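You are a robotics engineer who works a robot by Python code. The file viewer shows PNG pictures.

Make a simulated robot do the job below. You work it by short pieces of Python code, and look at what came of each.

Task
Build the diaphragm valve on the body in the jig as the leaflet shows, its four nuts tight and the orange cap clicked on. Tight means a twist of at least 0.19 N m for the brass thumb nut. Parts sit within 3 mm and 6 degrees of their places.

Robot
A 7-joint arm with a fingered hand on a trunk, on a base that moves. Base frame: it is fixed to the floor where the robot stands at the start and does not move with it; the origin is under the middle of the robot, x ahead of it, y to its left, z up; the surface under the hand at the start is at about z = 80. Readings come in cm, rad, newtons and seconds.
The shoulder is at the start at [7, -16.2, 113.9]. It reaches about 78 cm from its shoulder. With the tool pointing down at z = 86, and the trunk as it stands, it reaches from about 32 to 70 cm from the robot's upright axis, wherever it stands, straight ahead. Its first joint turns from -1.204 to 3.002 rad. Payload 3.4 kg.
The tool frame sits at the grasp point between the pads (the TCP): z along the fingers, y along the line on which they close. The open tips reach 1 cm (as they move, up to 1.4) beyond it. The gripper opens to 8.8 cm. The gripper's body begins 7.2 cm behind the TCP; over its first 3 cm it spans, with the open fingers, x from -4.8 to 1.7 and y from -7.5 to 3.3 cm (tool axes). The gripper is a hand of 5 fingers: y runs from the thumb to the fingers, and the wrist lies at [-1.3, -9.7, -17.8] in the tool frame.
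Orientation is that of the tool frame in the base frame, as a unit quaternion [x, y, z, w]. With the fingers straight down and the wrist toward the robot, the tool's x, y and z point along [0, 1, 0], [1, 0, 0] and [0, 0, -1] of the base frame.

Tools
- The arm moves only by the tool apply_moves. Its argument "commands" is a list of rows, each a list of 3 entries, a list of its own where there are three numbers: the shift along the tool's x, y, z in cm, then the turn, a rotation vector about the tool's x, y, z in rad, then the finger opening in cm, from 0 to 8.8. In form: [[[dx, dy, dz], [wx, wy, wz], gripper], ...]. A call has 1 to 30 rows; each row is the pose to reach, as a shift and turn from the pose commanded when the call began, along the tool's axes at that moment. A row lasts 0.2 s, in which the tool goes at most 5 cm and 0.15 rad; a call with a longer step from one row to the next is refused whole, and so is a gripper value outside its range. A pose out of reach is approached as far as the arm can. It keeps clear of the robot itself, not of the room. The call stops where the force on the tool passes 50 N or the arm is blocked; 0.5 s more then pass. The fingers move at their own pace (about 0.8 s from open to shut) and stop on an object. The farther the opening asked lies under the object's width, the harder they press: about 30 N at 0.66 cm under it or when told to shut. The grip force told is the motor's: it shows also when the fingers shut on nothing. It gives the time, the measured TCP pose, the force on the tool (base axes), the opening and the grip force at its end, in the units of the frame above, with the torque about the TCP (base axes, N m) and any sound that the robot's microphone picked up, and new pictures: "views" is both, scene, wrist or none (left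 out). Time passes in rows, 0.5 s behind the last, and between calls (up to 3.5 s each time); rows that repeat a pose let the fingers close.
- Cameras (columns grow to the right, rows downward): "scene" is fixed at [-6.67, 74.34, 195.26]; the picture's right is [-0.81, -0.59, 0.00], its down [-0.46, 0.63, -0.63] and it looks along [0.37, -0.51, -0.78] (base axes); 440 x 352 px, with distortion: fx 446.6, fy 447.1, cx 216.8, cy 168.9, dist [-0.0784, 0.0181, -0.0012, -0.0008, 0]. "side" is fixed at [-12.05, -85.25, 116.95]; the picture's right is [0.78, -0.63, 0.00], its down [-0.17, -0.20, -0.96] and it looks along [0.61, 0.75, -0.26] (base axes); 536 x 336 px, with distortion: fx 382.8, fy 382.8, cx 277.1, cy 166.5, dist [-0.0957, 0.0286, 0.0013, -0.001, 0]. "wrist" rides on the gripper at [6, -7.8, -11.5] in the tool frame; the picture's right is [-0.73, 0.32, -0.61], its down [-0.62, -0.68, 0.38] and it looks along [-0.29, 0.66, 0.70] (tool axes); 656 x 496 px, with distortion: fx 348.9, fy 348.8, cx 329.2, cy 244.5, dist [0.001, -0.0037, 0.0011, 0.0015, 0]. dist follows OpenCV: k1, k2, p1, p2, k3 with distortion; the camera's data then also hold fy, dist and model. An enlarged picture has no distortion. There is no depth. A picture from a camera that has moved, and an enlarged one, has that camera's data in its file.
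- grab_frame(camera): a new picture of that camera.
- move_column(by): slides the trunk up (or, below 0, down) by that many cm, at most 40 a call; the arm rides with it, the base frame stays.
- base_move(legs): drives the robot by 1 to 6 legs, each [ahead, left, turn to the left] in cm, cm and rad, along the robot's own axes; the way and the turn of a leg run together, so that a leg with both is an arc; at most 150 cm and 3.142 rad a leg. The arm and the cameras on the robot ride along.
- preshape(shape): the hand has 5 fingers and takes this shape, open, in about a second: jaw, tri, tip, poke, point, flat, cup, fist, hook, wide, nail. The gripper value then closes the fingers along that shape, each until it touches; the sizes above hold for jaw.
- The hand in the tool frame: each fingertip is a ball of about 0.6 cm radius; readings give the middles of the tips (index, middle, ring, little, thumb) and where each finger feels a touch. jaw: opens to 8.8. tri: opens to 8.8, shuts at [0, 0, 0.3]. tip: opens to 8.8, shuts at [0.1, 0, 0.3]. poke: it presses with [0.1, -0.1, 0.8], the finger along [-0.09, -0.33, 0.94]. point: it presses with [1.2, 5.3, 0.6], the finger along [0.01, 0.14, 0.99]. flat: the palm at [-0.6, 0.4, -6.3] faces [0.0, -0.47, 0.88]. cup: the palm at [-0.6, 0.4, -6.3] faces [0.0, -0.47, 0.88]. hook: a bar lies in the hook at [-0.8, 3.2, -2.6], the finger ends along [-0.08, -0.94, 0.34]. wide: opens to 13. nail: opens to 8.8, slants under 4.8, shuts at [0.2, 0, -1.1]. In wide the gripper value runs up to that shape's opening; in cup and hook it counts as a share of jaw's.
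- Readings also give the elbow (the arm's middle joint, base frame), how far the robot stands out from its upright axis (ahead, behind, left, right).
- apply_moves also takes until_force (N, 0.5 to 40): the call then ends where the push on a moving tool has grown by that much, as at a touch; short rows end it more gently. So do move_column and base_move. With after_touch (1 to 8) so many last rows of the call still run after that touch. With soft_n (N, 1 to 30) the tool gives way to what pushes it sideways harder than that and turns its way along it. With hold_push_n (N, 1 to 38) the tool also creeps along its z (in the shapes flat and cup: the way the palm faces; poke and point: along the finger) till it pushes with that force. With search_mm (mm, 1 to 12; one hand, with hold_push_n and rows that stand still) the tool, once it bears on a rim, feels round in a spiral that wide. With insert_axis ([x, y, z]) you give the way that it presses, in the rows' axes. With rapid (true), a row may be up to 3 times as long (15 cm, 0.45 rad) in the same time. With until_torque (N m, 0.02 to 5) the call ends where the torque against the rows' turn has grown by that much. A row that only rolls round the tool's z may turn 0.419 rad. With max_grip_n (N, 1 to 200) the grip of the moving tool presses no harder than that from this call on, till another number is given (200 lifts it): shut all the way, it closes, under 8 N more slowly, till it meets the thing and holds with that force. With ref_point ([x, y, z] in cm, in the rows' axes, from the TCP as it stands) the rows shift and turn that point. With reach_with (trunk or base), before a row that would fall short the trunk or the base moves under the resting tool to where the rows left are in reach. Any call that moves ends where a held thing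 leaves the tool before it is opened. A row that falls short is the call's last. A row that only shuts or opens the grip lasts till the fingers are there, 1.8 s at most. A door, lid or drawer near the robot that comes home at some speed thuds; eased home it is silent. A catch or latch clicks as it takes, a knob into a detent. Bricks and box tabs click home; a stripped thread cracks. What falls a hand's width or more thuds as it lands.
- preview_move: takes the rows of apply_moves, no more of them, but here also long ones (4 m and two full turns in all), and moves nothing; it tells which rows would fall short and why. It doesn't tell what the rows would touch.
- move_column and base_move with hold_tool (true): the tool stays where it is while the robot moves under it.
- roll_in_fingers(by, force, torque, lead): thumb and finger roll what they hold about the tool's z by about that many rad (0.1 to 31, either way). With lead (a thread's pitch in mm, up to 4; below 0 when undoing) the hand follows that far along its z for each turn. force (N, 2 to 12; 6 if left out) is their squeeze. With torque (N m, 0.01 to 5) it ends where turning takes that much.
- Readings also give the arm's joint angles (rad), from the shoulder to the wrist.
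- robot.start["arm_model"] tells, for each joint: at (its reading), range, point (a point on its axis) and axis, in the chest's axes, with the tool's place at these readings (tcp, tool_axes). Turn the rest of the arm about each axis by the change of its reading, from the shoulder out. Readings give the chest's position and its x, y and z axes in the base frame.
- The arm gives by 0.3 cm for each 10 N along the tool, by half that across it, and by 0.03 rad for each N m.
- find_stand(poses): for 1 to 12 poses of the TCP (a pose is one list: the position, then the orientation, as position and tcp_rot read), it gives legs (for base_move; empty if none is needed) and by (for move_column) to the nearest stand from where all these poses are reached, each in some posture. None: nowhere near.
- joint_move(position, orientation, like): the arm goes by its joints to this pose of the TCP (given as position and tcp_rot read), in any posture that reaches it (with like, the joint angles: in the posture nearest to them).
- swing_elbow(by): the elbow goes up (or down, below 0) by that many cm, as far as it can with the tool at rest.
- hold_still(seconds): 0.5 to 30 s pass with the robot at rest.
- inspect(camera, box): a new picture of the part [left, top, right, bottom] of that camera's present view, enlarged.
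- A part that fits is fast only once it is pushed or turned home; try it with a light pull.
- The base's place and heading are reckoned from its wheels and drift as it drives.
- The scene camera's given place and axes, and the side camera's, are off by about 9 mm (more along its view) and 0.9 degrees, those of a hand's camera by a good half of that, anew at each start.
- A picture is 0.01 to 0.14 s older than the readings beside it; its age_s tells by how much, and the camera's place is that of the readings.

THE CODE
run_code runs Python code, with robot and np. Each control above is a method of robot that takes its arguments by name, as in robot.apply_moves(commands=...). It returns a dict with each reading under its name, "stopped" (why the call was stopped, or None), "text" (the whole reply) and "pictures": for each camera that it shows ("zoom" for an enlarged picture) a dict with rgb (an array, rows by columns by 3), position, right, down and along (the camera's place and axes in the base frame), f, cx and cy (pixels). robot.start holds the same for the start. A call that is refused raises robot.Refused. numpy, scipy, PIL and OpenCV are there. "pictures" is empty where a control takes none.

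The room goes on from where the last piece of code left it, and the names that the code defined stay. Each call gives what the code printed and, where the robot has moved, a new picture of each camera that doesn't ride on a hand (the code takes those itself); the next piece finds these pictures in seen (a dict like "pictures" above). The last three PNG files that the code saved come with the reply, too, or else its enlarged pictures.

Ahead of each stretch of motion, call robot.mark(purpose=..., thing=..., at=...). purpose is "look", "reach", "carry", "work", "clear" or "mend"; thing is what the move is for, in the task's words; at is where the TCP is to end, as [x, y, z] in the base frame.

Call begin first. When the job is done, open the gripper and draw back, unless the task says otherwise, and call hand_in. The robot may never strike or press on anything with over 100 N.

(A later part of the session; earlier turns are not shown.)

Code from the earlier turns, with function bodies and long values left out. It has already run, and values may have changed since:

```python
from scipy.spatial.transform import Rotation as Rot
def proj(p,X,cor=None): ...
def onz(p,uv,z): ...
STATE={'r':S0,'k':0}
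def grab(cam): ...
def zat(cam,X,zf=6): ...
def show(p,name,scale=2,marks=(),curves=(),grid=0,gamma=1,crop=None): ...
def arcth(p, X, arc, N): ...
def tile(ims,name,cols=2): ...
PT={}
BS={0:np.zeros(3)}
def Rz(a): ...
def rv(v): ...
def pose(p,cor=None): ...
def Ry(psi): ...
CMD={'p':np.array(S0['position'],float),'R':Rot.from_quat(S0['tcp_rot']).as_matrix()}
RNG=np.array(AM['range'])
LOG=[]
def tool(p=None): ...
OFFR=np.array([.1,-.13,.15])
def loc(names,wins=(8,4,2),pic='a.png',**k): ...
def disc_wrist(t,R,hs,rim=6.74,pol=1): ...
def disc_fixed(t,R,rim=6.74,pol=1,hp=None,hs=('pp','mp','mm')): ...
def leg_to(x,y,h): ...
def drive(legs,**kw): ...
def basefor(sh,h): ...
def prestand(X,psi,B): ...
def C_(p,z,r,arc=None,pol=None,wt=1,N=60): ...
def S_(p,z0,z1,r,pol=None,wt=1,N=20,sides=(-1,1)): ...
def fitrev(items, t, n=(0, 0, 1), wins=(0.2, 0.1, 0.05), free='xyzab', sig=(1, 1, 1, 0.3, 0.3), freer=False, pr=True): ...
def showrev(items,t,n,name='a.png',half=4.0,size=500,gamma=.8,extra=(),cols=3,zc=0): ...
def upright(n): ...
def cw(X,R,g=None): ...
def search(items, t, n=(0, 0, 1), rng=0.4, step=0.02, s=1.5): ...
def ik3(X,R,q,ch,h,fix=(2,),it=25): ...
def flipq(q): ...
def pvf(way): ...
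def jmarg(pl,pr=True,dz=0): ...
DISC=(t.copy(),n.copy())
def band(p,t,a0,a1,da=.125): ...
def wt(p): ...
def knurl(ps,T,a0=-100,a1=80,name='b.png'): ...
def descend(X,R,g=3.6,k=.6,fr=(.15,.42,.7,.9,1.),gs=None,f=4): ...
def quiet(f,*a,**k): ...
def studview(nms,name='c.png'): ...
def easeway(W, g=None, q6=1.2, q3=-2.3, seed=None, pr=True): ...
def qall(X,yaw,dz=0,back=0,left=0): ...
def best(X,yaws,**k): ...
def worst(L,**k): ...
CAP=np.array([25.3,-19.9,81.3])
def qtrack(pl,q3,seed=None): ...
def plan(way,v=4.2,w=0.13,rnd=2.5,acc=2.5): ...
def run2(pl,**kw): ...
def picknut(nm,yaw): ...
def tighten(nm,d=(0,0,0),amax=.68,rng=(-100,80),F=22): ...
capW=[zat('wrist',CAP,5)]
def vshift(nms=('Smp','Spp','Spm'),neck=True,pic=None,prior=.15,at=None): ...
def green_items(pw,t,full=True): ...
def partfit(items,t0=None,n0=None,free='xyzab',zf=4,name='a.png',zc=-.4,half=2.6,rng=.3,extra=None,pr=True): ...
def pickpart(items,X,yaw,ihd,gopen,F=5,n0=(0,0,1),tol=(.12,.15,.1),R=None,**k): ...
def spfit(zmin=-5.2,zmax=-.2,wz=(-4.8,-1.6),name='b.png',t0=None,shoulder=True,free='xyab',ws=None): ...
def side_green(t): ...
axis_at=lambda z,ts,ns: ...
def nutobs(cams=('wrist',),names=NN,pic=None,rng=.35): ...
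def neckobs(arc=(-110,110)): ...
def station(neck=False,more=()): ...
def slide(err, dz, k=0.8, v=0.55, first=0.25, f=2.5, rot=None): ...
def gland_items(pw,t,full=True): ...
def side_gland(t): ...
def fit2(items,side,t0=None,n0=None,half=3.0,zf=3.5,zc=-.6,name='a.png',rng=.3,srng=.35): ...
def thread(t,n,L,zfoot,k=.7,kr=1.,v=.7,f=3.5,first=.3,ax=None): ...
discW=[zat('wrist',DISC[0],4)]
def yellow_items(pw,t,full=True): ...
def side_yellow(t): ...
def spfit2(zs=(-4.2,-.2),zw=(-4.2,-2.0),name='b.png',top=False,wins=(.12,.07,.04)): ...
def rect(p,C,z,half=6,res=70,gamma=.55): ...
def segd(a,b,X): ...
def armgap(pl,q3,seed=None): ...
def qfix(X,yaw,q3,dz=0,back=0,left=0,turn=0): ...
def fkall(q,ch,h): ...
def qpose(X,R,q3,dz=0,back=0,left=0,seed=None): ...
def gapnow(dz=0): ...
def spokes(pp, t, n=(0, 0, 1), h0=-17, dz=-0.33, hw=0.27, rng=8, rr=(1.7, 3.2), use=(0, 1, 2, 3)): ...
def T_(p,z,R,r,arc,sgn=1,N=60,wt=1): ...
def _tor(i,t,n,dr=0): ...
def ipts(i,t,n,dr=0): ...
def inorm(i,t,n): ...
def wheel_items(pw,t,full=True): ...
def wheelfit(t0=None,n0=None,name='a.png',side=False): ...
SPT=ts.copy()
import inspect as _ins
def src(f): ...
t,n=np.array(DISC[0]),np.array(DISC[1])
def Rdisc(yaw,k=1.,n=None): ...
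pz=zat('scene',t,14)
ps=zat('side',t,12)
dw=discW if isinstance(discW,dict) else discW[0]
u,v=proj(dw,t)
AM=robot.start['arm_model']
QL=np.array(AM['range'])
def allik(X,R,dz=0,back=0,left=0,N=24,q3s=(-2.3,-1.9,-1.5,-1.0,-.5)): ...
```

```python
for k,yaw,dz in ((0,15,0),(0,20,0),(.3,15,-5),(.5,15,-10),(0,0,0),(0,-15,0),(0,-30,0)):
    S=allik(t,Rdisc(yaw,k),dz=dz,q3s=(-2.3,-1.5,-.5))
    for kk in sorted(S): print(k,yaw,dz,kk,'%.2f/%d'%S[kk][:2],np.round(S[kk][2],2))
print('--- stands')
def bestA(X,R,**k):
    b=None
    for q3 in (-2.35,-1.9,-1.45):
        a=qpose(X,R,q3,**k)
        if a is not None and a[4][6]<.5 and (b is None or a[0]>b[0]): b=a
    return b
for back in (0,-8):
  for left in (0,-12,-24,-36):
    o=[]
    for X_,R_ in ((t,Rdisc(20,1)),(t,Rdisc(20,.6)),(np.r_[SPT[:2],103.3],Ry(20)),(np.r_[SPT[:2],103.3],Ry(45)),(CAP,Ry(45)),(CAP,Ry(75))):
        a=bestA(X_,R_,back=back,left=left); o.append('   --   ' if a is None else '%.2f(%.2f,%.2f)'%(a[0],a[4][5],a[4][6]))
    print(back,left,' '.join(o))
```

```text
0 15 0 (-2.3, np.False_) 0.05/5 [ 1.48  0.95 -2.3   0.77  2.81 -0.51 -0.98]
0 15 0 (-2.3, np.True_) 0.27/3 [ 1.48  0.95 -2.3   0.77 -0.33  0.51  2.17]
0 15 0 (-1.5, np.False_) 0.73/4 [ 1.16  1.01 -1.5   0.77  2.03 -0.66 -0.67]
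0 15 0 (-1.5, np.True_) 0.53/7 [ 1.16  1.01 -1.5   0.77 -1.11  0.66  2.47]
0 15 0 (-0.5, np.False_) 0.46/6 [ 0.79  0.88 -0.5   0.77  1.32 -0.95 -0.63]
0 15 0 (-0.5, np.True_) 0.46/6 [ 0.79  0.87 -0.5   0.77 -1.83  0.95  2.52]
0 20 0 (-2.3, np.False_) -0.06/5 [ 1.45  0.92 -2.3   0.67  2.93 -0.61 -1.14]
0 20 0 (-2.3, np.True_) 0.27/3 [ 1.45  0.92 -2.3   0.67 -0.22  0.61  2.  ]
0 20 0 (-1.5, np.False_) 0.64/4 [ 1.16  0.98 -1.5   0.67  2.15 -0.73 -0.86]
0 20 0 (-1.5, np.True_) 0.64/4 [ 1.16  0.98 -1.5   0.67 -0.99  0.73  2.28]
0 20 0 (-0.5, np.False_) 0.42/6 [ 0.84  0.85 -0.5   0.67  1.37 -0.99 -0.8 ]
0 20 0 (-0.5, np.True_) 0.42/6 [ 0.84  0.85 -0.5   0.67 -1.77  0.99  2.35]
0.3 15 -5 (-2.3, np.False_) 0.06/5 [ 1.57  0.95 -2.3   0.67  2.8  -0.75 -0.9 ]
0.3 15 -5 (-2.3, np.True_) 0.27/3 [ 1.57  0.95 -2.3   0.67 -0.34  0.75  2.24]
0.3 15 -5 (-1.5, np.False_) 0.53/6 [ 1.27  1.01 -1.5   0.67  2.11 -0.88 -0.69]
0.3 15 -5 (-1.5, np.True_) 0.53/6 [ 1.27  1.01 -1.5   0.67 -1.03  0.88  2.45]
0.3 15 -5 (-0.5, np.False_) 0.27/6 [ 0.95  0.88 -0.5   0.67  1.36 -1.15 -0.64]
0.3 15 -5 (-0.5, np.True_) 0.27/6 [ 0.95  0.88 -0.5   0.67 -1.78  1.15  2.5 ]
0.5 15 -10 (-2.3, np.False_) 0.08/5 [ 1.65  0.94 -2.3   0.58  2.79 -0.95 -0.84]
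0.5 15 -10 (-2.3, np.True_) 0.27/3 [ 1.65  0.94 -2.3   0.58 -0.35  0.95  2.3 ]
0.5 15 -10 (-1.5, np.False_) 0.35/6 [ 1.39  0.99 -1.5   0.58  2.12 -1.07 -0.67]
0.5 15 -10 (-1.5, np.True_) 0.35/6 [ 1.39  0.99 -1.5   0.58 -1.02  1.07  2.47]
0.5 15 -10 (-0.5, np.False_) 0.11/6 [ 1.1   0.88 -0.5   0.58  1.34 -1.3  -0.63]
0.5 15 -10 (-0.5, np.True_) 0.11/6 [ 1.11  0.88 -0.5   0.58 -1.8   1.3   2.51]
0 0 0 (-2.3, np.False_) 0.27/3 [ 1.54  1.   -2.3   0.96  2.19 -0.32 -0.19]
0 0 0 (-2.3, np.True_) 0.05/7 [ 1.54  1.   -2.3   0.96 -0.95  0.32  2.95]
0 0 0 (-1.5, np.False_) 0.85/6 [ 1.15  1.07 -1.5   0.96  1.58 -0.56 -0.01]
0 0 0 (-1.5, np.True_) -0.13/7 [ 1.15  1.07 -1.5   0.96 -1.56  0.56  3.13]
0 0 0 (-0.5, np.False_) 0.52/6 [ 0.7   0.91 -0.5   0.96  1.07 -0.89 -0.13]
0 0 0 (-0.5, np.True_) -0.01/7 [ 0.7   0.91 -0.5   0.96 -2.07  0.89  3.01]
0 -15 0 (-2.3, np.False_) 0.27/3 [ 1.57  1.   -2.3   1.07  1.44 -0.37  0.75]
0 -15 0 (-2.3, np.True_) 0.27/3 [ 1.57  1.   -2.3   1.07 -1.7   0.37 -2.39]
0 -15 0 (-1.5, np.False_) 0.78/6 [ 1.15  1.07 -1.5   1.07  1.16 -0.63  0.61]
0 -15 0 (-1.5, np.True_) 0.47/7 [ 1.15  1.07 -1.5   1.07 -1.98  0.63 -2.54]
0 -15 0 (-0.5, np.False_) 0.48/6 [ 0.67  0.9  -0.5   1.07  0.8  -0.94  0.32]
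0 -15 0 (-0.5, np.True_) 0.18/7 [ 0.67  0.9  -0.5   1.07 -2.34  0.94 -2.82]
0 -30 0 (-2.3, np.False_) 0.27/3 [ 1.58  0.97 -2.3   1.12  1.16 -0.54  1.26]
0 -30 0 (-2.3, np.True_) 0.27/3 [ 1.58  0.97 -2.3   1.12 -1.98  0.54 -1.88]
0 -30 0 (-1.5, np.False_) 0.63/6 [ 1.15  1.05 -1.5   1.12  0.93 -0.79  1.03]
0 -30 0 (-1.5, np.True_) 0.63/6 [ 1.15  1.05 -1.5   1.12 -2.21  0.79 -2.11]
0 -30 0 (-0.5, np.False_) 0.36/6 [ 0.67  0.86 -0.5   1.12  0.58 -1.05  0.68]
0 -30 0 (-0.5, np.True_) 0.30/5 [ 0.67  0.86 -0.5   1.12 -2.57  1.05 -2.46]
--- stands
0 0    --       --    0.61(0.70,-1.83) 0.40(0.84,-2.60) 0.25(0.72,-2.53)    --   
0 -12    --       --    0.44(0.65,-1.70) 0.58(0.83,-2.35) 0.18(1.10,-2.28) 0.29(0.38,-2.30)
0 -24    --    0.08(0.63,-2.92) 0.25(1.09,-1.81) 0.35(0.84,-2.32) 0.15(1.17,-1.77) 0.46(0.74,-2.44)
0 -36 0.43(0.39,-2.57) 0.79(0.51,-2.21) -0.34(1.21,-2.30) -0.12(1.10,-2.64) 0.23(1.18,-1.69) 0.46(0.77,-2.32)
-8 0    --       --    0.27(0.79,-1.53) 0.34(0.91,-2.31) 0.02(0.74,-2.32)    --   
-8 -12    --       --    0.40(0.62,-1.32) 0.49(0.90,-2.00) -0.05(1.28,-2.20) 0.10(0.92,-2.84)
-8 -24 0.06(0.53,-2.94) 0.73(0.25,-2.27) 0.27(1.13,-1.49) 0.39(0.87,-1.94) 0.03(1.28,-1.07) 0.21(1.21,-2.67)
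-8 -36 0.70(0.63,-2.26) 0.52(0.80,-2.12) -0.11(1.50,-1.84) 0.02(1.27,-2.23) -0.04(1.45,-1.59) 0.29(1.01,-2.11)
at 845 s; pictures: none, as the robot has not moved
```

```python
print({k:np.round(v,3) for k,v in (BS.items() if isinstance(BS,dict) else enumerate(BS))})
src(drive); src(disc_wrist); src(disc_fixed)
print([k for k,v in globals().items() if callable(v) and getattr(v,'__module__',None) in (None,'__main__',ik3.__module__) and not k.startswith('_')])
ps=zat('side',t+[2,0,0],8); 
show(ps,'a.png',2,grid=50,gamma=.7)
pc=grab('scene'); psf=grab('side')
tile([show(pc,None,2,gamma=.8),show(psf,None,2,gamma=.8)],'b.png',1)
```

```text
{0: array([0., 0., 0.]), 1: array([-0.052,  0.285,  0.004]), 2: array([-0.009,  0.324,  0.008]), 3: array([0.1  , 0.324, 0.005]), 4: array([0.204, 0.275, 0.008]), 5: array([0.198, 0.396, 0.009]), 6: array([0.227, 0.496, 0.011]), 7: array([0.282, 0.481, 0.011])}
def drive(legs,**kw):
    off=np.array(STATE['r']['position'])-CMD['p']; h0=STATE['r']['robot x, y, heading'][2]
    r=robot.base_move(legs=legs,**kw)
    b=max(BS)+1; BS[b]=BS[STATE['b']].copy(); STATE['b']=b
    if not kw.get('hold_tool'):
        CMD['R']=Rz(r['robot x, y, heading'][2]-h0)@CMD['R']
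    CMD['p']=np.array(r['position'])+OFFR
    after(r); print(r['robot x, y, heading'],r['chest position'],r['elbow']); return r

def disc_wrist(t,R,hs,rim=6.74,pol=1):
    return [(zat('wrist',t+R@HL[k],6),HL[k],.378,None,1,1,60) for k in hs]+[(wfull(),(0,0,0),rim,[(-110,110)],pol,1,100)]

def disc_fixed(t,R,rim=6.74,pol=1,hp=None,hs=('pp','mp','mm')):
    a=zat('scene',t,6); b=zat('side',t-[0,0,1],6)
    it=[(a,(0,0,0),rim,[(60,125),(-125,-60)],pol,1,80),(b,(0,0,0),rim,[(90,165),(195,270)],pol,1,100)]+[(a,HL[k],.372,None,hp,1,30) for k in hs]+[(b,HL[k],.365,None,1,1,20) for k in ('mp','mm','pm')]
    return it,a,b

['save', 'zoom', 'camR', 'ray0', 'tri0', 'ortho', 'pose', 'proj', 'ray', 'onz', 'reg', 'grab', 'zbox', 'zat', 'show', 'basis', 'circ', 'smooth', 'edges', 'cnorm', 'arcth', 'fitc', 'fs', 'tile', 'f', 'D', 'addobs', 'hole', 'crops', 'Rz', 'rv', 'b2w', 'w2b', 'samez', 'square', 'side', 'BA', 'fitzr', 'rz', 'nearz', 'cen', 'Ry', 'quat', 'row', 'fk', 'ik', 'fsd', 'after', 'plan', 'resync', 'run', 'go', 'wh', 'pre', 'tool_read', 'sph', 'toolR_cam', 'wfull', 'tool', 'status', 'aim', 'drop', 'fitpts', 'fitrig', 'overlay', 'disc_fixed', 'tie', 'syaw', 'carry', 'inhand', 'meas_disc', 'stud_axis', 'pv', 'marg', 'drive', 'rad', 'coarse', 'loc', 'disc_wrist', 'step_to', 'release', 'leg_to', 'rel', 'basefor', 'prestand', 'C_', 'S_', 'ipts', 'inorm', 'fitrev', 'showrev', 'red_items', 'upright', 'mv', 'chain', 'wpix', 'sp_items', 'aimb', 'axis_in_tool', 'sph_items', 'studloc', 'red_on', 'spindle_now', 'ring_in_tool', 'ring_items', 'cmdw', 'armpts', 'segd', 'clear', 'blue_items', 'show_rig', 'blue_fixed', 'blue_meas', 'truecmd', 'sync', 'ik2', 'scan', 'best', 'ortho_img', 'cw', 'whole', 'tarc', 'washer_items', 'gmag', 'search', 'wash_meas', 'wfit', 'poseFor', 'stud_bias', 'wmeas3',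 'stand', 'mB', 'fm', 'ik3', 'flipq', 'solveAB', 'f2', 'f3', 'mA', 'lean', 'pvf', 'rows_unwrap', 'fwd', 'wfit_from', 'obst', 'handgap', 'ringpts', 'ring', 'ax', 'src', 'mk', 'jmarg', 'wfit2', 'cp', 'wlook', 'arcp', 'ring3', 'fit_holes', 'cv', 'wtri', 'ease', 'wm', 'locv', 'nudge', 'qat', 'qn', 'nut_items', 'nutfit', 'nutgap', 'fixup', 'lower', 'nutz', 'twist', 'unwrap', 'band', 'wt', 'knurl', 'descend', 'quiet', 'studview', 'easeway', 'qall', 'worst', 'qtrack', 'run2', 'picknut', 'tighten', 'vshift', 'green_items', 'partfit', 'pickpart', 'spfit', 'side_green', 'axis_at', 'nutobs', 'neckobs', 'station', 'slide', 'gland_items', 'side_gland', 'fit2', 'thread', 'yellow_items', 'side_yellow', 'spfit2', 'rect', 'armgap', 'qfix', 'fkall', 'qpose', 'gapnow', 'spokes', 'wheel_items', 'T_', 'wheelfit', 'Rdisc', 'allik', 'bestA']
at 845 s; pictures: a.png, b.png
```

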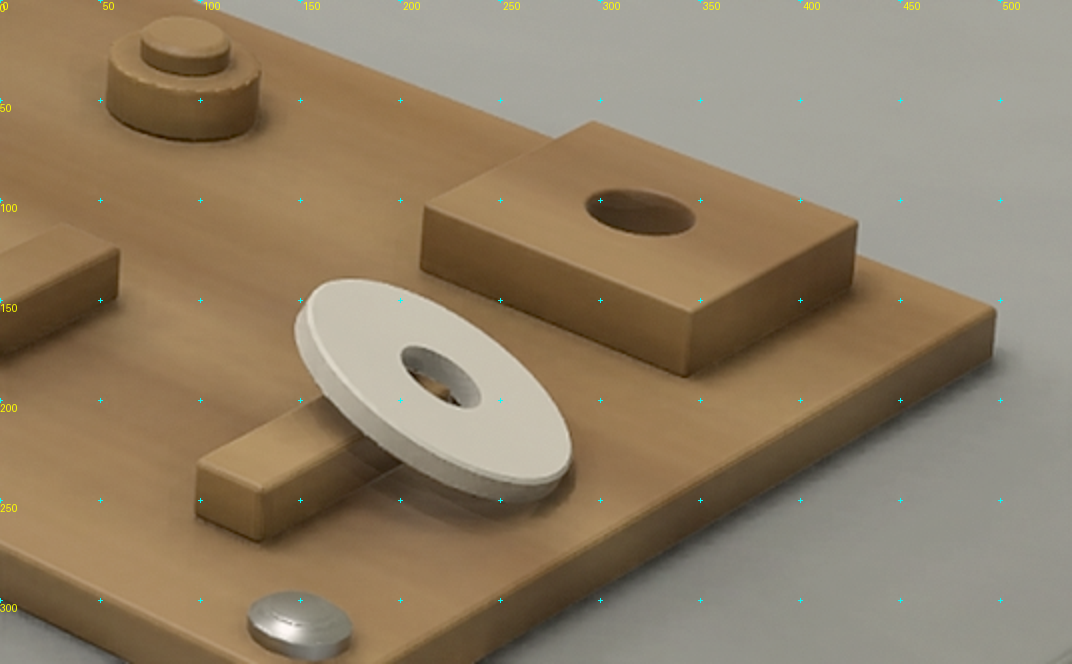

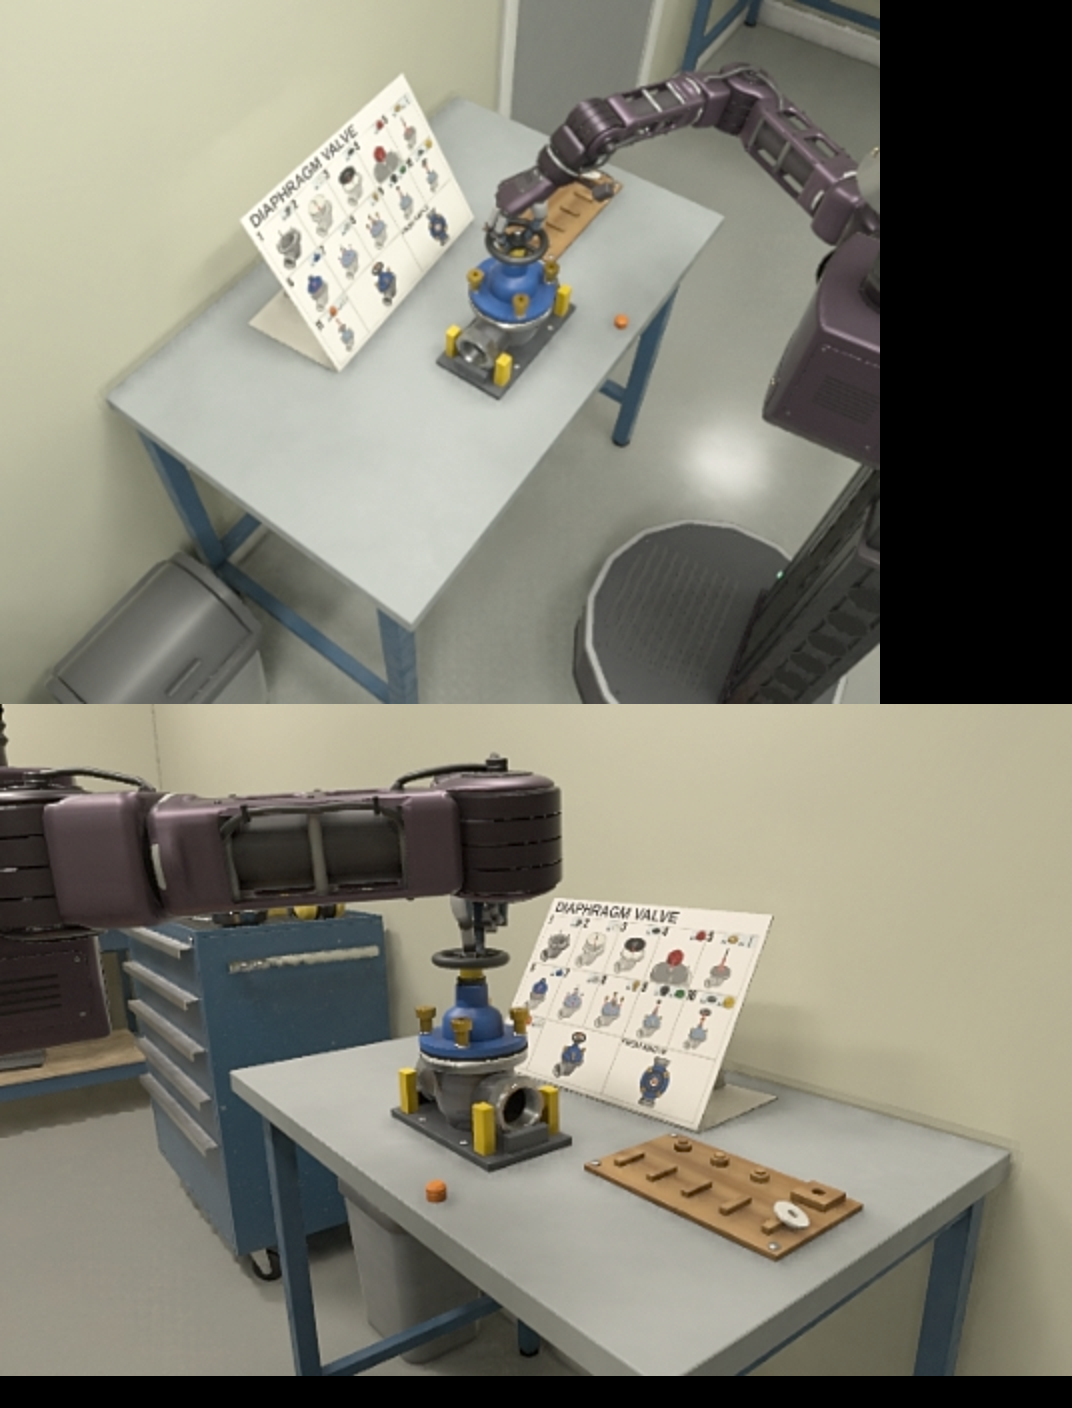

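```python
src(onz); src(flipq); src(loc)
for nm,uv in (('blockA',(210.5,134)),('blockB',(343,187)),('blockC',(427,146)),('ribA',(98,258)),('ribB',(130,270))):
    print(nm,onz(ps,uv,80.63))
def zof(p,X,uv):
    zs=np.arange(80,84,.01); d=[np.linalg.norm(proj(p,np.r_[X[:2],z])-uv) for z in zs]; return zs[int(np.argmin(d))]
print('block top',zof(ps,onz(ps,(343,187),80.63),(346,155)),'rib top',zof(ps,onz(ps,(130,270),80.63),(130,244)))
prev=None
for k,p_,R_,r in LOG:
    b=tuple(np.round(r['robot x, y, heading'],1))
    if prev is None or np.abs(np.array(b)-prev).max()>1: print(k,b,r['chest position'],r['joint angles'])
    prev=np.array(b)
print([ (k,r['joint angles'][5]>0) for i,(k,p_,R_,r) in enumerate(LOG) if i==0 or (r['joint angles'][5]>0)!=(LOG[i-1][3]['joint angles'][5]>0)])
print(OFFR, list(PT.keys()))
```

```text
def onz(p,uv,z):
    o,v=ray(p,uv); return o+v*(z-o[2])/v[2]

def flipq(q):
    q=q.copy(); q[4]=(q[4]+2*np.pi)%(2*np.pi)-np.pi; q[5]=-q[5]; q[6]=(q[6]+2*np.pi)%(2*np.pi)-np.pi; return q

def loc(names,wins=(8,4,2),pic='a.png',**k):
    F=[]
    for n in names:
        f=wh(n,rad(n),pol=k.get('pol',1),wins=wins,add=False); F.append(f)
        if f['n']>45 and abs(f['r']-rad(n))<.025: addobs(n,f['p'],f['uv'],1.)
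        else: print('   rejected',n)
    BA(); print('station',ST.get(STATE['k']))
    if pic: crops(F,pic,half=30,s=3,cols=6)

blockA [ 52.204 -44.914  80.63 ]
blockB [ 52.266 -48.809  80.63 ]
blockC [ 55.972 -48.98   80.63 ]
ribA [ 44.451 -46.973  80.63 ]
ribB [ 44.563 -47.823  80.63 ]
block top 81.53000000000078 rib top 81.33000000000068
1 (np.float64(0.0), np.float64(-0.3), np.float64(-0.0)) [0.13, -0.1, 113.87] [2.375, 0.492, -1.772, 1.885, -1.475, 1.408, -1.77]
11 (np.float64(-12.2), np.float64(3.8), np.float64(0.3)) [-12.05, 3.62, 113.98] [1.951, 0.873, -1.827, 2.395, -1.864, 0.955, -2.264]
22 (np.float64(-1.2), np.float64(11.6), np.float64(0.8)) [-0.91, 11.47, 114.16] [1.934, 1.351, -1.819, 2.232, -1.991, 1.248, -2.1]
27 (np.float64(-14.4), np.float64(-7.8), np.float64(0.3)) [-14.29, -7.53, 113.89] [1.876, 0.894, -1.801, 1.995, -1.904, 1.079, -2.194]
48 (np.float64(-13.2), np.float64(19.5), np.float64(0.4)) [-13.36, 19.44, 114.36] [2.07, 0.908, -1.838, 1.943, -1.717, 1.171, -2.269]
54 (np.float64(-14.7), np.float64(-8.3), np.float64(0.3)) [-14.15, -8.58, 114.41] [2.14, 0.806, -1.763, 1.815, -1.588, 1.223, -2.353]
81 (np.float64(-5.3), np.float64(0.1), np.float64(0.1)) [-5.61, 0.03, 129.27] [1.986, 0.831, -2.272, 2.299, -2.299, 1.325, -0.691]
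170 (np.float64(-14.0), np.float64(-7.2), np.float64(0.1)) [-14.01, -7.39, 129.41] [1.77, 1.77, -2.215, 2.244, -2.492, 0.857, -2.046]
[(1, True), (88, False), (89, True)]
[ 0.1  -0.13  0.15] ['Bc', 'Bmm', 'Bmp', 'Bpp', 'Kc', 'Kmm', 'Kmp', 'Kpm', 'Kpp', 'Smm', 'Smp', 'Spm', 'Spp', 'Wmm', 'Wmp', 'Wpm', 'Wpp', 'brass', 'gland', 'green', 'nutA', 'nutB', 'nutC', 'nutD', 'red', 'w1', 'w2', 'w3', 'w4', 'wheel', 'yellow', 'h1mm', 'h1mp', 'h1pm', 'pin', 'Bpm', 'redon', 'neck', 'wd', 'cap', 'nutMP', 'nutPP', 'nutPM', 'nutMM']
at 845 s; pictures: none, as the robot has not moved
```

```python
def stand_q(X,R,xy,h,dz=0,q3s=(-2.3,-2.0,-1.6)):
    ch=np.array([xy[0],xy[1],STATE['r']['chest position'][2]+dz]); p_,R_,_=cw(X,R); out=[]
    for q3 in q3s:
        q,e,m,el=ik3(p_,R_,np.array([1.6,.9,q3,1.4,-1.9,.7,-2.3]),ch,h,it=40)
        if q[5]<0: q=flipq(q); m=np.minimum(q-RNG[:,0],RNG[:,1]-q)
        m=m.copy(); m[2]=9
        out.append('     --     ' if e>.05 else '%5.2f(%.2f,%5.2f)'%(m.min(),q[5],q[6]))
    return ' '.join(out)
for yaw,k in ((32,1),(32,.7)):
  for x in (-8,-2,3):
    for y in (-28,-36,-44,-52):
        print(yaw,k,x,y,stand_q(t,Rdisc(yaw,k),(x,y),.1))
```

```text
32 1 -8 -28  0.90(0.51, 2.10)  0.67(0.55, 2.33)  0.46(0.65, 2.54)
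32 1 -8 -36  0.72(0.30, 2.28)  0.32(0.37, 2.68)  0.08(0.52, 2.92)
32 1 -8 -44  0.36(0.14, 2.64) -0.06(0.27,-3.06)  0.06(0.48,-2.94)
32 1 -8 -52  0.51(0.07,-2.50)  0.50(0.26,-2.50)  0.40(0.50,-2.60)
32 1 -2 -28  0.78(0.37, 2.22)  0.52(0.42, 2.48)  0.33(0.52, 2.67)
32 1 -2 -36  0.32(0.15, 2.69) -0.08(0.27, 3.08) -0.08(0.43,-3.08)
32 1 -2 -44  0.49(0.11,-1.80)  0.64(0.26,-2.36)  0.44(0.46,-2.56)
32 1 -2 -52  0.03(0.23,-1.19)  0.52(0.35,-1.85)  0.68(0.55,-2.23)
32 1 3 -28  0.60(0.28, 2.40)  0.39(0.35, 2.61)  0.25(0.42, 2.75)
32 1 3 -36  0.32(0.11,-2.69)  0.23(0.24,-2.78)  0.17(0.38,-2.83)
32 1 3 -44  0.02(0.24,-1.40)  0.46(0.33,-1.95)  0.54(0.48,-2.28)
32 1 3 -52 -0.13(0.40,-1.07)  0.22(0.47,-1.59)  0.44(0.62,-2.00)
32 0.7 -8 -28  0.70(0.37, 2.30)  0.43(0.44, 2.57)  0.25(0.57, 2.75)
32 0.7 -8 -36  0.18(0.20, 2.82) -0.12(0.33, 3.12) -0.08(0.51,-3.08)
32 0.7 -8 -44  0.55(0.15,-2.45)  0.43(0.33,-2.57)  0.31(0.54,-2.69)
32 0.7 -8 -52  0.66(0.20,-1.81)  0.81(0.38,-2.19)  0.57(0.60,-2.43)
32 0.7 -2 -28  0.36(0.26, 2.64)  0.15(0.35, 2.85)  0.05(0.47, 2.95)
32 0.7 -2 -36  0.49(0.17,-2.51)  0.33(0.32,-2.67)  0.23(0.48,-2.77)
32 0.7 -2 -44  0.31(0.27,-1.66)  0.60(0.40,-2.09)  0.63(0.58,-2.37)
32 0.7 -2 -52  0.16(0.38,-1.34)  0.42(0.50,-1.79)  0.53(0.69,-2.14)
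32 0.7 3 -28 -0.03(0.23, 3.03) -0.09(0.31, 3.09) -0.11(0.40, 3.12)
32 0.7 3 -36  0.46(0.25,-2.04)  0.52(0.35,-2.34)  0.47(0.47,-2.53)
32 0.7 3 -44  0.07(0.41,-1.48)  0.32(0.50,-1.86)  0.48(0.63,-2.16)
32 0.7 3 -52  0.00(0.55,-1.21)  0.22(0.64,-1.61)  0.35(0.79,-1.97)
at 845 s; pictures: none, as the robot has not moved
```

```python
def stand_q(X,R,xy,h,dz=0,q3s=(-2.3,-1.9,-1.5)):
    ch=np.array([xy[0],xy[1],STATE['r']['chest position'][2]+dz]); p_,R_,_=cw(X,R); out=[]
    for q3 in q3s:
        q,e,m,el=ik3(p_,R_,np.array([1.6,.9,q3,1.4,-1.9,.7,-2.3]),ch,h,it=40)
        if q[5]<0: q=flipq(q); m=np.minimum(q-RNG[:,0],RNG[:,1]-q)
        m=m.copy(); m[2]=9
        out.append('     --     ' if e>.05 else '%5.2f(%5.2f %.2f %5.2f e%3.0f)'%(m.min(),q[4],q[5],q[6],el[2]))
    return ' '.join(out)
for dz in (0,-12):
 for yaw,k in ((30,.8),):
  for x in (-12,-6,0):
    for y in (-36,-44,-52):
        print(dz,yaw,k,x,y,stand_q(t,Rdisc(yaw,k),(x,y),.1,dz))
for dz in (0,-12):
  for yaw in (0,20,40): print('axis',dz,yaw,stand_q(np.r_[SPT[:2],104],Ry(yaw),(-14,-7.2),.1,dz))
```

```text
0 30 0.8 -12 -36  0.55(-0.36 0.32  2.45 e114)  0.14(-0.98 0.44  2.86 e110) -0.01(-1.33 0.60  3.01 e107)
0 30 0.8 -12 -44  0.11(-0.68 0.19  2.89 e114)  0.02(-1.34 0.38 -2.98 e110)  0.06(-1.61 0.59 -2.94 e106)
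0 30 0.8 -12 -52  0.21(-1.16 0.15 -2.79 e114)  0.38(-1.61 0.39 -2.62 e109)  0.31(-1.82 0.61 -2.69 e105)
0 30 0.8 -6 -36 -0.01(-1.00 0.17  3.01 e115)  0.00(-1.43 0.36 -3.00 e111)  0.02(-1.60 0.53 -2.98 e107)
0 30 0.8 -6 -44  0.81(-2.05 0.15 -2.08 e115)  0.56(-1.89 0.38 -2.44 e110)  0.41(-1.93 0.58 -2.59 e105)
0 30 0.8 -6 -52  0.41(-2.45 0.23 -1.53 e115)  0.72(-2.15 0.45 -2.09 e109)  0.65(-2.14 0.66 -2.35 e104)
0 30 0.8 0 -36  0.65(-2.05 0.18 -2.31 e115)  0.42(-1.89 0.35 -2.58 e111)  0.31(-1.88 0.50 -2.70 e108)
0 30 0.8 0 -44  0.19(-2.68 0.30 -1.52 e115)  0.54(-2.32 0.45 -2.05 e110)  0.61(-2.21 0.61 -2.31 e105)
0 30 0.8 0 -52  0.07(-2.80 0.42 -1.22 e115)  0.38(-2.48 0.57 -1.77 e109)  0.48(-2.38 0.75 -2.10 e103)
-12 30 0.8 -12 -36  0.08(-0.75 0.47  2.93 e109) -0.13(-1.14 0.63 -3.13 e104) -0.05(-1.38 0.80 -3.05 e100)
-12 30 0.8 -12 -44 -0.01(-0.95 0.36 -3.01 e110)  0.20(-1.36 0.57 -2.81 e105)  0.23(-1.58 0.78 -2.77 e100)
-12 30 0.8 -12 -52  0.32(-1.14 0.30 -2.68 e110)  0.47(-1.53 0.56 -2.53 e105)  0.44(-1.75 0.80 -2.56 e 99)
-12 30 0.8 -6 -36  0.04(-1.19 0.42 -2.96 e109)  0.14(-1.41 0.60 -2.86 e104)  0.17(-1.54 0.76 -2.83 e101)
-12 30 0.8 -6 -44  0.56(-1.55 0.34 -2.44 e110)  0.54(-1.68 0.58 -2.46 e105)  0.49(-1.78 0.78 -2.52 e100)
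-12 30 0.8 -6 -52  0.74(-1.84 0.32 -1.97 e111)  0.74(-1.87 0.60 -2.15 e105)  0.57(-1.95 0.84 -2.28 e 99)
-12 30 0.8 0 -36  0.39(-1.58 0.45 -2.61 e108)  0.38(-1.65 0.61 -2.63 e104)  0.36(-1.69 0.74 -2.65 e101)
-12 30 0.8 0 -44  0.43(-2.01 0.42 -2.00 e110)  0.43(-1.95 0.63 -2.18 e105)  0.43(-1.95 0.81 -2.29 e100)
-12 30 0.8 0 -52  0.47(-2.28 0.44 -1.51 e112)  0.47(-2.13 0.69 -1.86 e105)  0.47(-2.12 0.92 -2.05 e 99)
axis 0 0  0.47(-1.75 0.95 -1.49 e134)  0.12(-1.92 1.29 -1.59 e126) -0.16(-2.08 1.57 -1.72 e119)
axis 0 20  0.62(-1.74 0.75 -1.88 e133)  0.35(-1.87 1.07 -1.97 e126)  0.08(-2.00 1.33 -2.08 e119)
axis 0 40  0.53(-1.49 0.58 -2.47 e131)  0.53(-1.68 0.88 -2.48 e125)  0.28(-1.81 1.14 -2.53 e119)
axis -12 0  0.42(-1.33 1.00 -1.86 e127)  0.09(-1.59 1.32 -1.82 e121) -0.20(-1.80 1.62 -1.86 e115)
axis -12 20  0.45(-1.23 0.83 -2.28 e126)  0.28(-1.50 1.14 -2.21 e121)  0.00(-1.70 1.41 -2.22 e115)
axis -12 40  0.15(-0.98 0.75 -2.85 e125)  0.31(-1.30 1.01 -2.69 e119)  0.15(-1.52 1.26 -2.65 e114)
at 845 s; pictures: none, as the robot has not moved
```

```python
print('leg',onz(pc,(311,221),0),'near-left leg',onz(pc,(200,350),0),'table corner',onz(pc,(361.5,108),79.9),onz(pc,(206,312),79.9))
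print('leaflet',onz(pc,(236.5,109),79.9),onz(pc,(168,185),79.9))
a=np.radians(np.arange(0,360,3))
def circ_(x,y,z,r=26.1): return np.c_[x+r*np.cos(a),y+r*np.sin(a),np.full(len(a),z)]
p0=dict(pc); p0['rgb']=robot.start['pictures']['scene']['rgb']
cs=[proj(pc,circ_(-5,-47,0)),proj(pc,circ_(-14,-7.2,0))]
tile([show(pc,None,3,curves=cs,gamma=.7,crop=(220,60,440,352)),show(p0,None,3,curves=cs,gamma=.7,crop=(220,60,440,352))],'a.png',2)
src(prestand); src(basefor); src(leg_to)
```

```text
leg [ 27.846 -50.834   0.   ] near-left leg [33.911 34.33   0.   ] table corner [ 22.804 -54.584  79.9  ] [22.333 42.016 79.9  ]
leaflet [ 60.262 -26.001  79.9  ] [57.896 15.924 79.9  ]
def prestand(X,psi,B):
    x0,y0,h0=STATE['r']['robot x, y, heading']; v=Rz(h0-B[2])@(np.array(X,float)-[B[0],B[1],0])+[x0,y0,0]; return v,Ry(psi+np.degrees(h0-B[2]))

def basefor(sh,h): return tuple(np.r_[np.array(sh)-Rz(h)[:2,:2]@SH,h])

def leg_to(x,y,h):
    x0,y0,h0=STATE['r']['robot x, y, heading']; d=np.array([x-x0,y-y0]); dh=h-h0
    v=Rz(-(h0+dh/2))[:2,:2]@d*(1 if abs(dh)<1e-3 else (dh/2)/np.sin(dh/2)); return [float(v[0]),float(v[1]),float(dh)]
at 845 s; pictures: a.png
```

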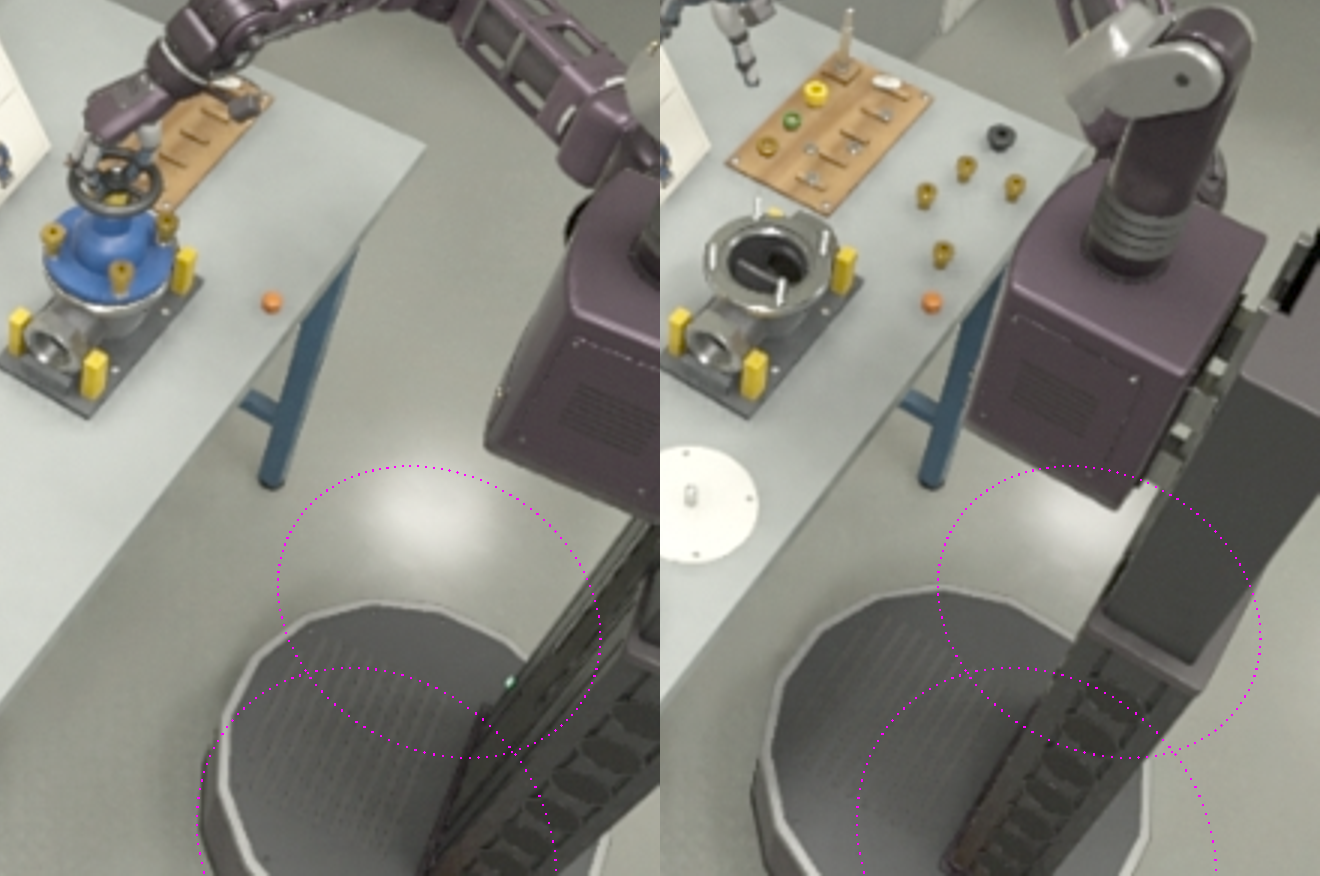

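```python
p,Rt=tool(); print(p)
p0,R0=CMD['p'].copy(),CMD['R'].copy()
def up(dz,dyaw,g): return (p0+[0,0,dz],Rz(np.radians(dyaw))@R0,g)
pl=[up(0,0,3.1),up(0,0,3.1),up(.35,0,3.1),up(.9,0,3.1),up(1.7,0,3.7),up(2.8,-3,3.7),up(4.0,-8,4.7),up(5.0,-13,4.7),up(5.6,-16.5,4.7),up(5.8,-17.6,4.7)]
print(pvf(pl)); jmarg(pl)
robot.mark(purpose='clear',thing='handwheel',at=[float(v) for v in np.round(pl[-1][0],1)])
r=run2(pl); WHEEL_ON=True
print(r['text'][-300:] if 'sound' in r['text'] else 'silent')
p,Rt=station()
tw=np.r_[SPT[:2],102.88]
pw=zat('wrist',tw-[0,0,.5],1.8); it=wheel_items(pw,tw); ps=zat('side',tw-[0,0,.6],7); it+=[T_(ps,-.68,4.1,.675,[(-100,100)],N=70),C_(ps,0,.546,N=30)]
tw,nw=fitrev(it,tw,(0,0,1),wins=(.3,.15,.08,.04)); showrev(it,tw,nw,'a.png',half=5.6,size=700,gamma=.55)
print('spokes',spokes(pw,tw,nw,h0=0,dz=-.3))
```

```text
[ 39.664  -6.536 102.64 ]
ok
jm 0.24/7 0.25/7 0.25/7 0.24/7 0.23/7 0.31/7 0.44/7 0.46/6 0.43/6 0.42/6 q [ 2.05  0.66 -1.85  1.84 -1.67  1.   -2.34]
t 848.3 stop None pos [39.15, -6.89, 108.33] dcmd [-0.106  0.07  -0.1  ] drot(mrad) [ 3.2  3.9 -3.1] F [-0.8, 0.9, -0.4] M [-0.01, -0.01, 0.02] g 4.59 0.0
  q [1.834, 0.675, -1.555, 1.838, -1.777, 1.197, -2.37] tips [[0.66, 2.89, 0.35], [-0.69, 2.89, 0.36], [-2.04, -0.56, -4.68], [-2.98, -0.73, -5.19], [0.06, -2.94, 0.3]] {"joints allow a turn about the tool's z of": [1.745, -0.349]}
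silent
wr nutMP 79 [0.037 0.02 ]  | wr nutPP 25 [0.045 0.017] REJ | wr nutPM 20 [-0.302  0.372] REJ | wr nutMM 78 [0.036 0.011]  | 

station [-0.     0.     0.    -0.025 -0.013 -0.022]
true [ 39.603  -6.421 108.319] true-cmd [-0.009  0.066 -0.112] rot [ 4.2  2.1 -0.5] true-read [ 0.098 -0.003 -0.011]
rev [ 39.565  -6.455 102.896] tilt deg [ 1.02 -0.1 ] wrc40/70:0.47 wrt89/90:0.18 wrt48/60:0.36 wrc27/30:0.47 sit68/70:0.18 sic14/30:0.77 
spokes [np.float64(3.9), np.float64(-0.1), np.float64(3.5), np.float64(1.8)]
at 848 s; pictures: scene, side, a.png
```

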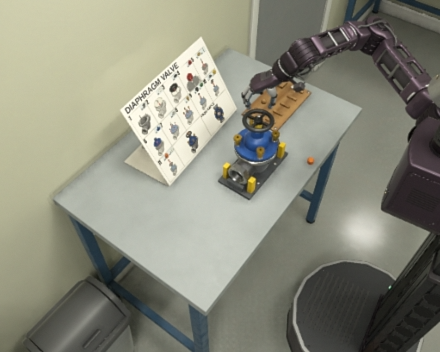

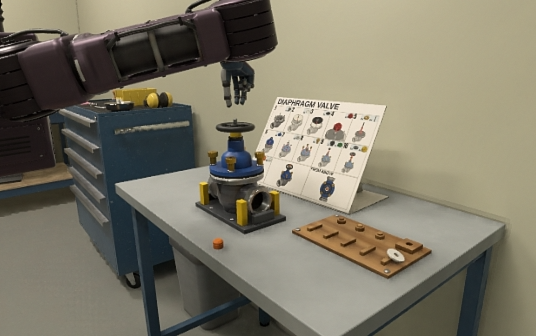

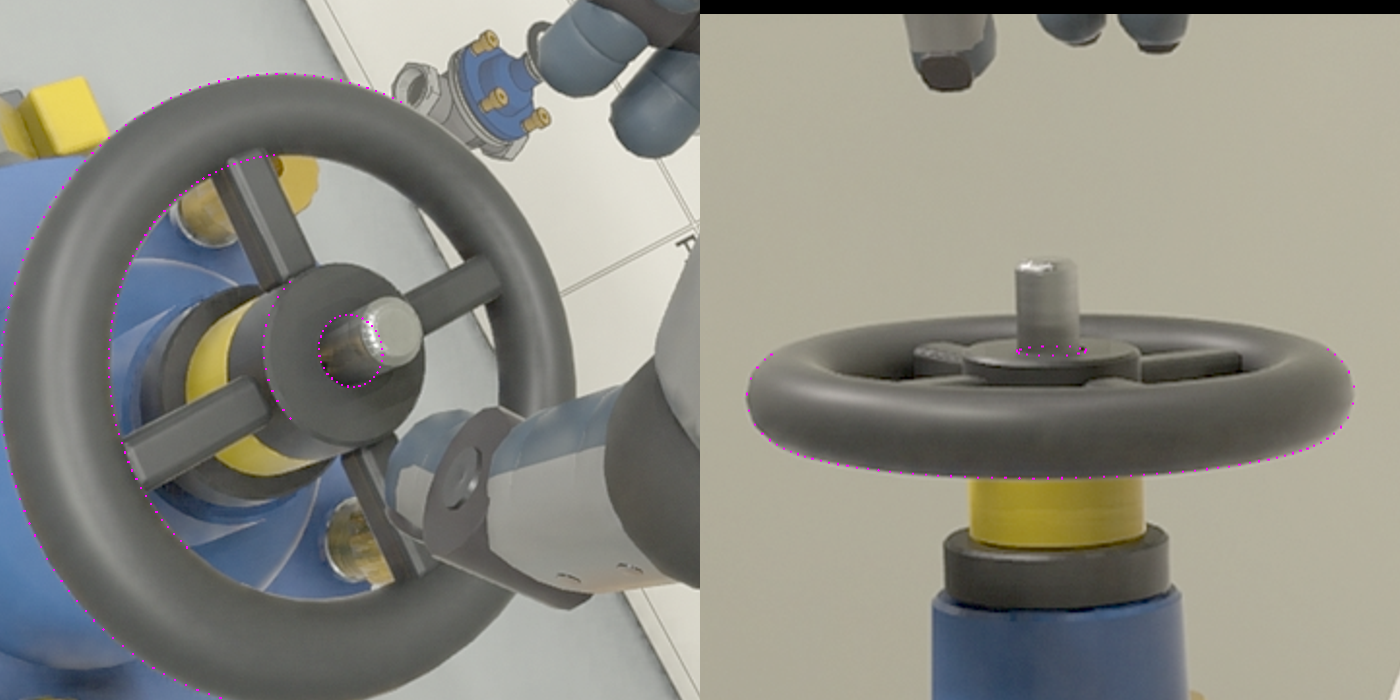

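```python
WHL=(tw.copy(),nw.copy())
pc2=zat('scene',tw,10)
I1=rect(pw,tw,102.6,half=5,res=60); I2=rect(pc2,tw,102.6,half=5,res=60)
print('scene spokes',spokes(pc2,tw,nw,h0=0,dz=-.3))
tile([I1,I2],'a.png',2)
capS2=zat('side',CAP,16); capC2=zat('scene',CAP,16)
tile([show(capS2,None,1.2,gamma=.8),show(capC2,None,1.2,gamma=.8)]+[show(c,None,1,gamma=.8) for c in capW],'b.png',2)
print([pose(c)[0] for c in capW], CAP)
```

```text
scene spokes [np.float64(0.3), np.float64(-0.3), np.float64(1.3), np.float64(1.9)]
[array([ 18.071, -24.354,  97.103]), array([ 18.234, -24.285,  94.115])] [ 25.3 -19.9  81.3]
at 848 s; pictures: a.png, b.png
```

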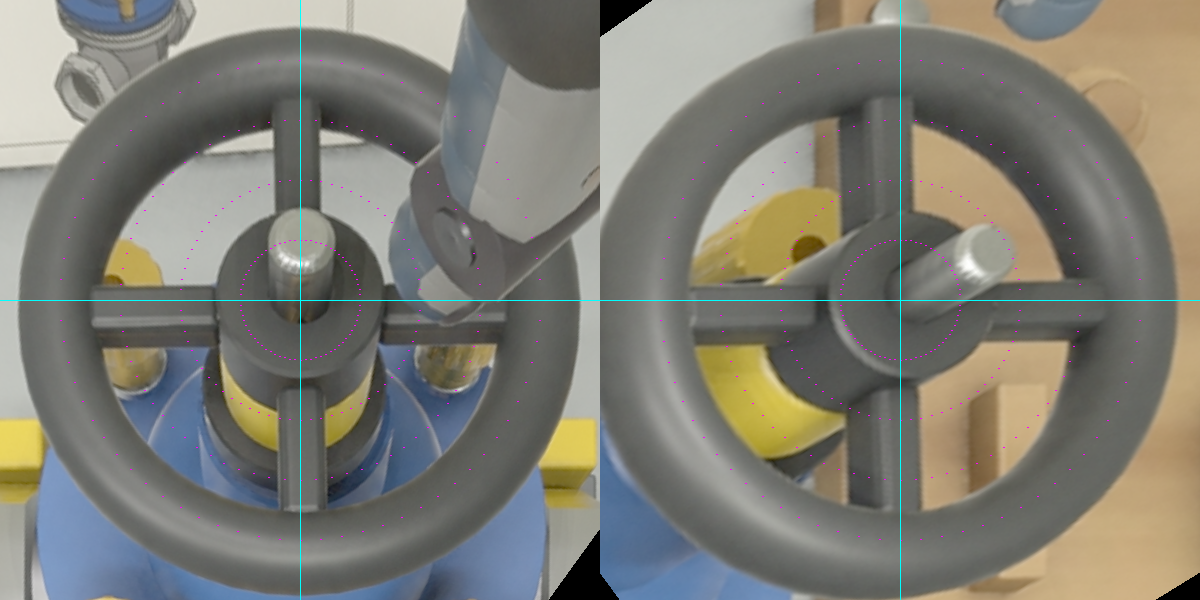

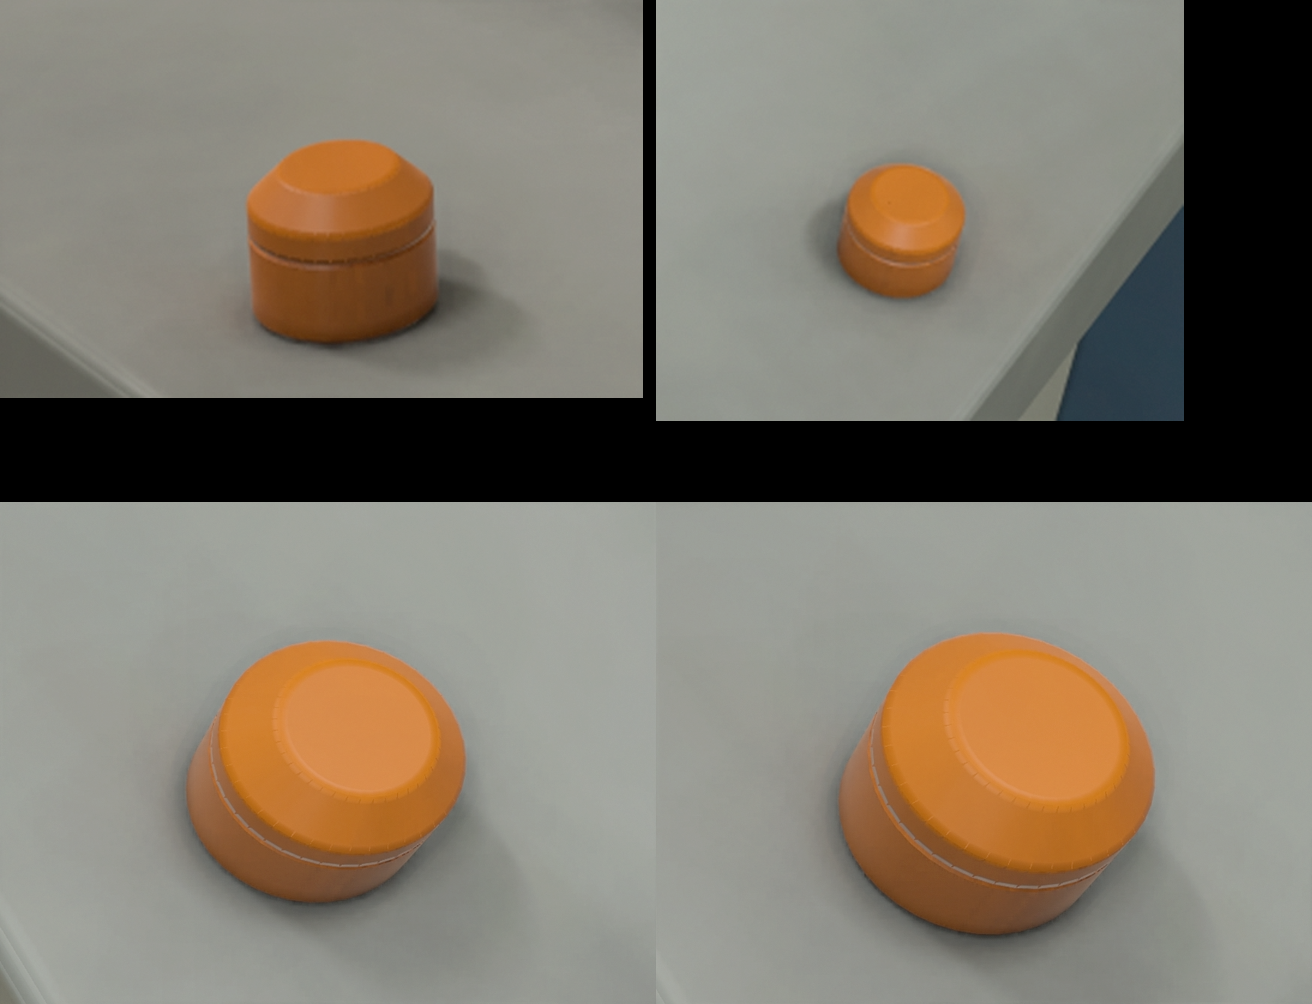

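```python
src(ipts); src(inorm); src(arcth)
td,nd=np.array(DISC[0]),np.array(DISC[1])
dS=zat('side',td,14); dC=zat('scene',td,16)
it=[C_(dS,-.04,1.8,arc=[(95,265)],N=50),C_(dS,-.36,1.8,arc=[(-80,80)],N=50),C_(dS,0,.55,N=40),C_(dC,-.04,1.8,arc=[(95,265)],N=50),C_(dC,-.36,1.8,arc=[(-80,80)],N=50),C_(dC,0,.55,N=40),C_(dw,0,.55,N=40),C_(dw,-.04,1.8,arc=[(100,260)],N=50),C_(dw,-.36,1.8,arc=[(-80,80)],N=50)]
td2,nd2=fitrev(it,td,nd,wins=(.12,.07,.04),freer=True); showrev(it,td2,nd2,'a.png',half=2.4,size=450,gamma=1.3); print(nd2)
tc=np.r_[CAP[:2],81.55]; it=[]
for p_ in (capS2,capC2,capW[1]):
    it+=[C_(p_,0,.66,N=50),C_(p_,-.72,1.05,arc=[(-75,75)],N=40),C_(p_,-1.68,1.03,arc=[(-75,75)],N=40),S_(p_,-1.6,-.5,1.05,N=16)]
tc=search(it,tc,rng=.6)
tc,nc=fitrev(it,tc,(0,0,1),wins=(.25,.12,.06),free='xyz',freer=True); showrev(it,tc,nc,'b.png',half=1.7,size=450,gamma=.9,zc=-.8)
```

```text
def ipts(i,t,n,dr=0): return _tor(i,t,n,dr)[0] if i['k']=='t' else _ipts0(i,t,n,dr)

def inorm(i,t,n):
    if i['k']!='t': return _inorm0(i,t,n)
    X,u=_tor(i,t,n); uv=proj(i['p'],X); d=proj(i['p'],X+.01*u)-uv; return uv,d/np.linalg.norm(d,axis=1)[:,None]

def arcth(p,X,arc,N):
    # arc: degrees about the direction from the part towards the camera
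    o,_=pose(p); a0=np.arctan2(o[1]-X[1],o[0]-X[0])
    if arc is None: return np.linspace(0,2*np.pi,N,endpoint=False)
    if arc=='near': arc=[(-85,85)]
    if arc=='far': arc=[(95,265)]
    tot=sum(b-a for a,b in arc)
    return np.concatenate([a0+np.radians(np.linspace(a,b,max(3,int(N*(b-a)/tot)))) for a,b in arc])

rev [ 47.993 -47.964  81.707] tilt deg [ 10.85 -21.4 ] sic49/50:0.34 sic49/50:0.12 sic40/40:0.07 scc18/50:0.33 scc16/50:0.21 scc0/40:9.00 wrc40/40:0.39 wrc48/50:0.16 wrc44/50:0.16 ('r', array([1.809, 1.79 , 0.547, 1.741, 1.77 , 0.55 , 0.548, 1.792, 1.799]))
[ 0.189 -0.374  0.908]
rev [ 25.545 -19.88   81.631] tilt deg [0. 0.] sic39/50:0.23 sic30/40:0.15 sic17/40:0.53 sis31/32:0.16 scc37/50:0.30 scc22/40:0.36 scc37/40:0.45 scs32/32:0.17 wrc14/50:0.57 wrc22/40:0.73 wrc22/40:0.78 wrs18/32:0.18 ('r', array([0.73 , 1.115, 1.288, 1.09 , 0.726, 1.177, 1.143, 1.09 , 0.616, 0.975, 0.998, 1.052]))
at 848 s; pictures: a.png, b.png
```

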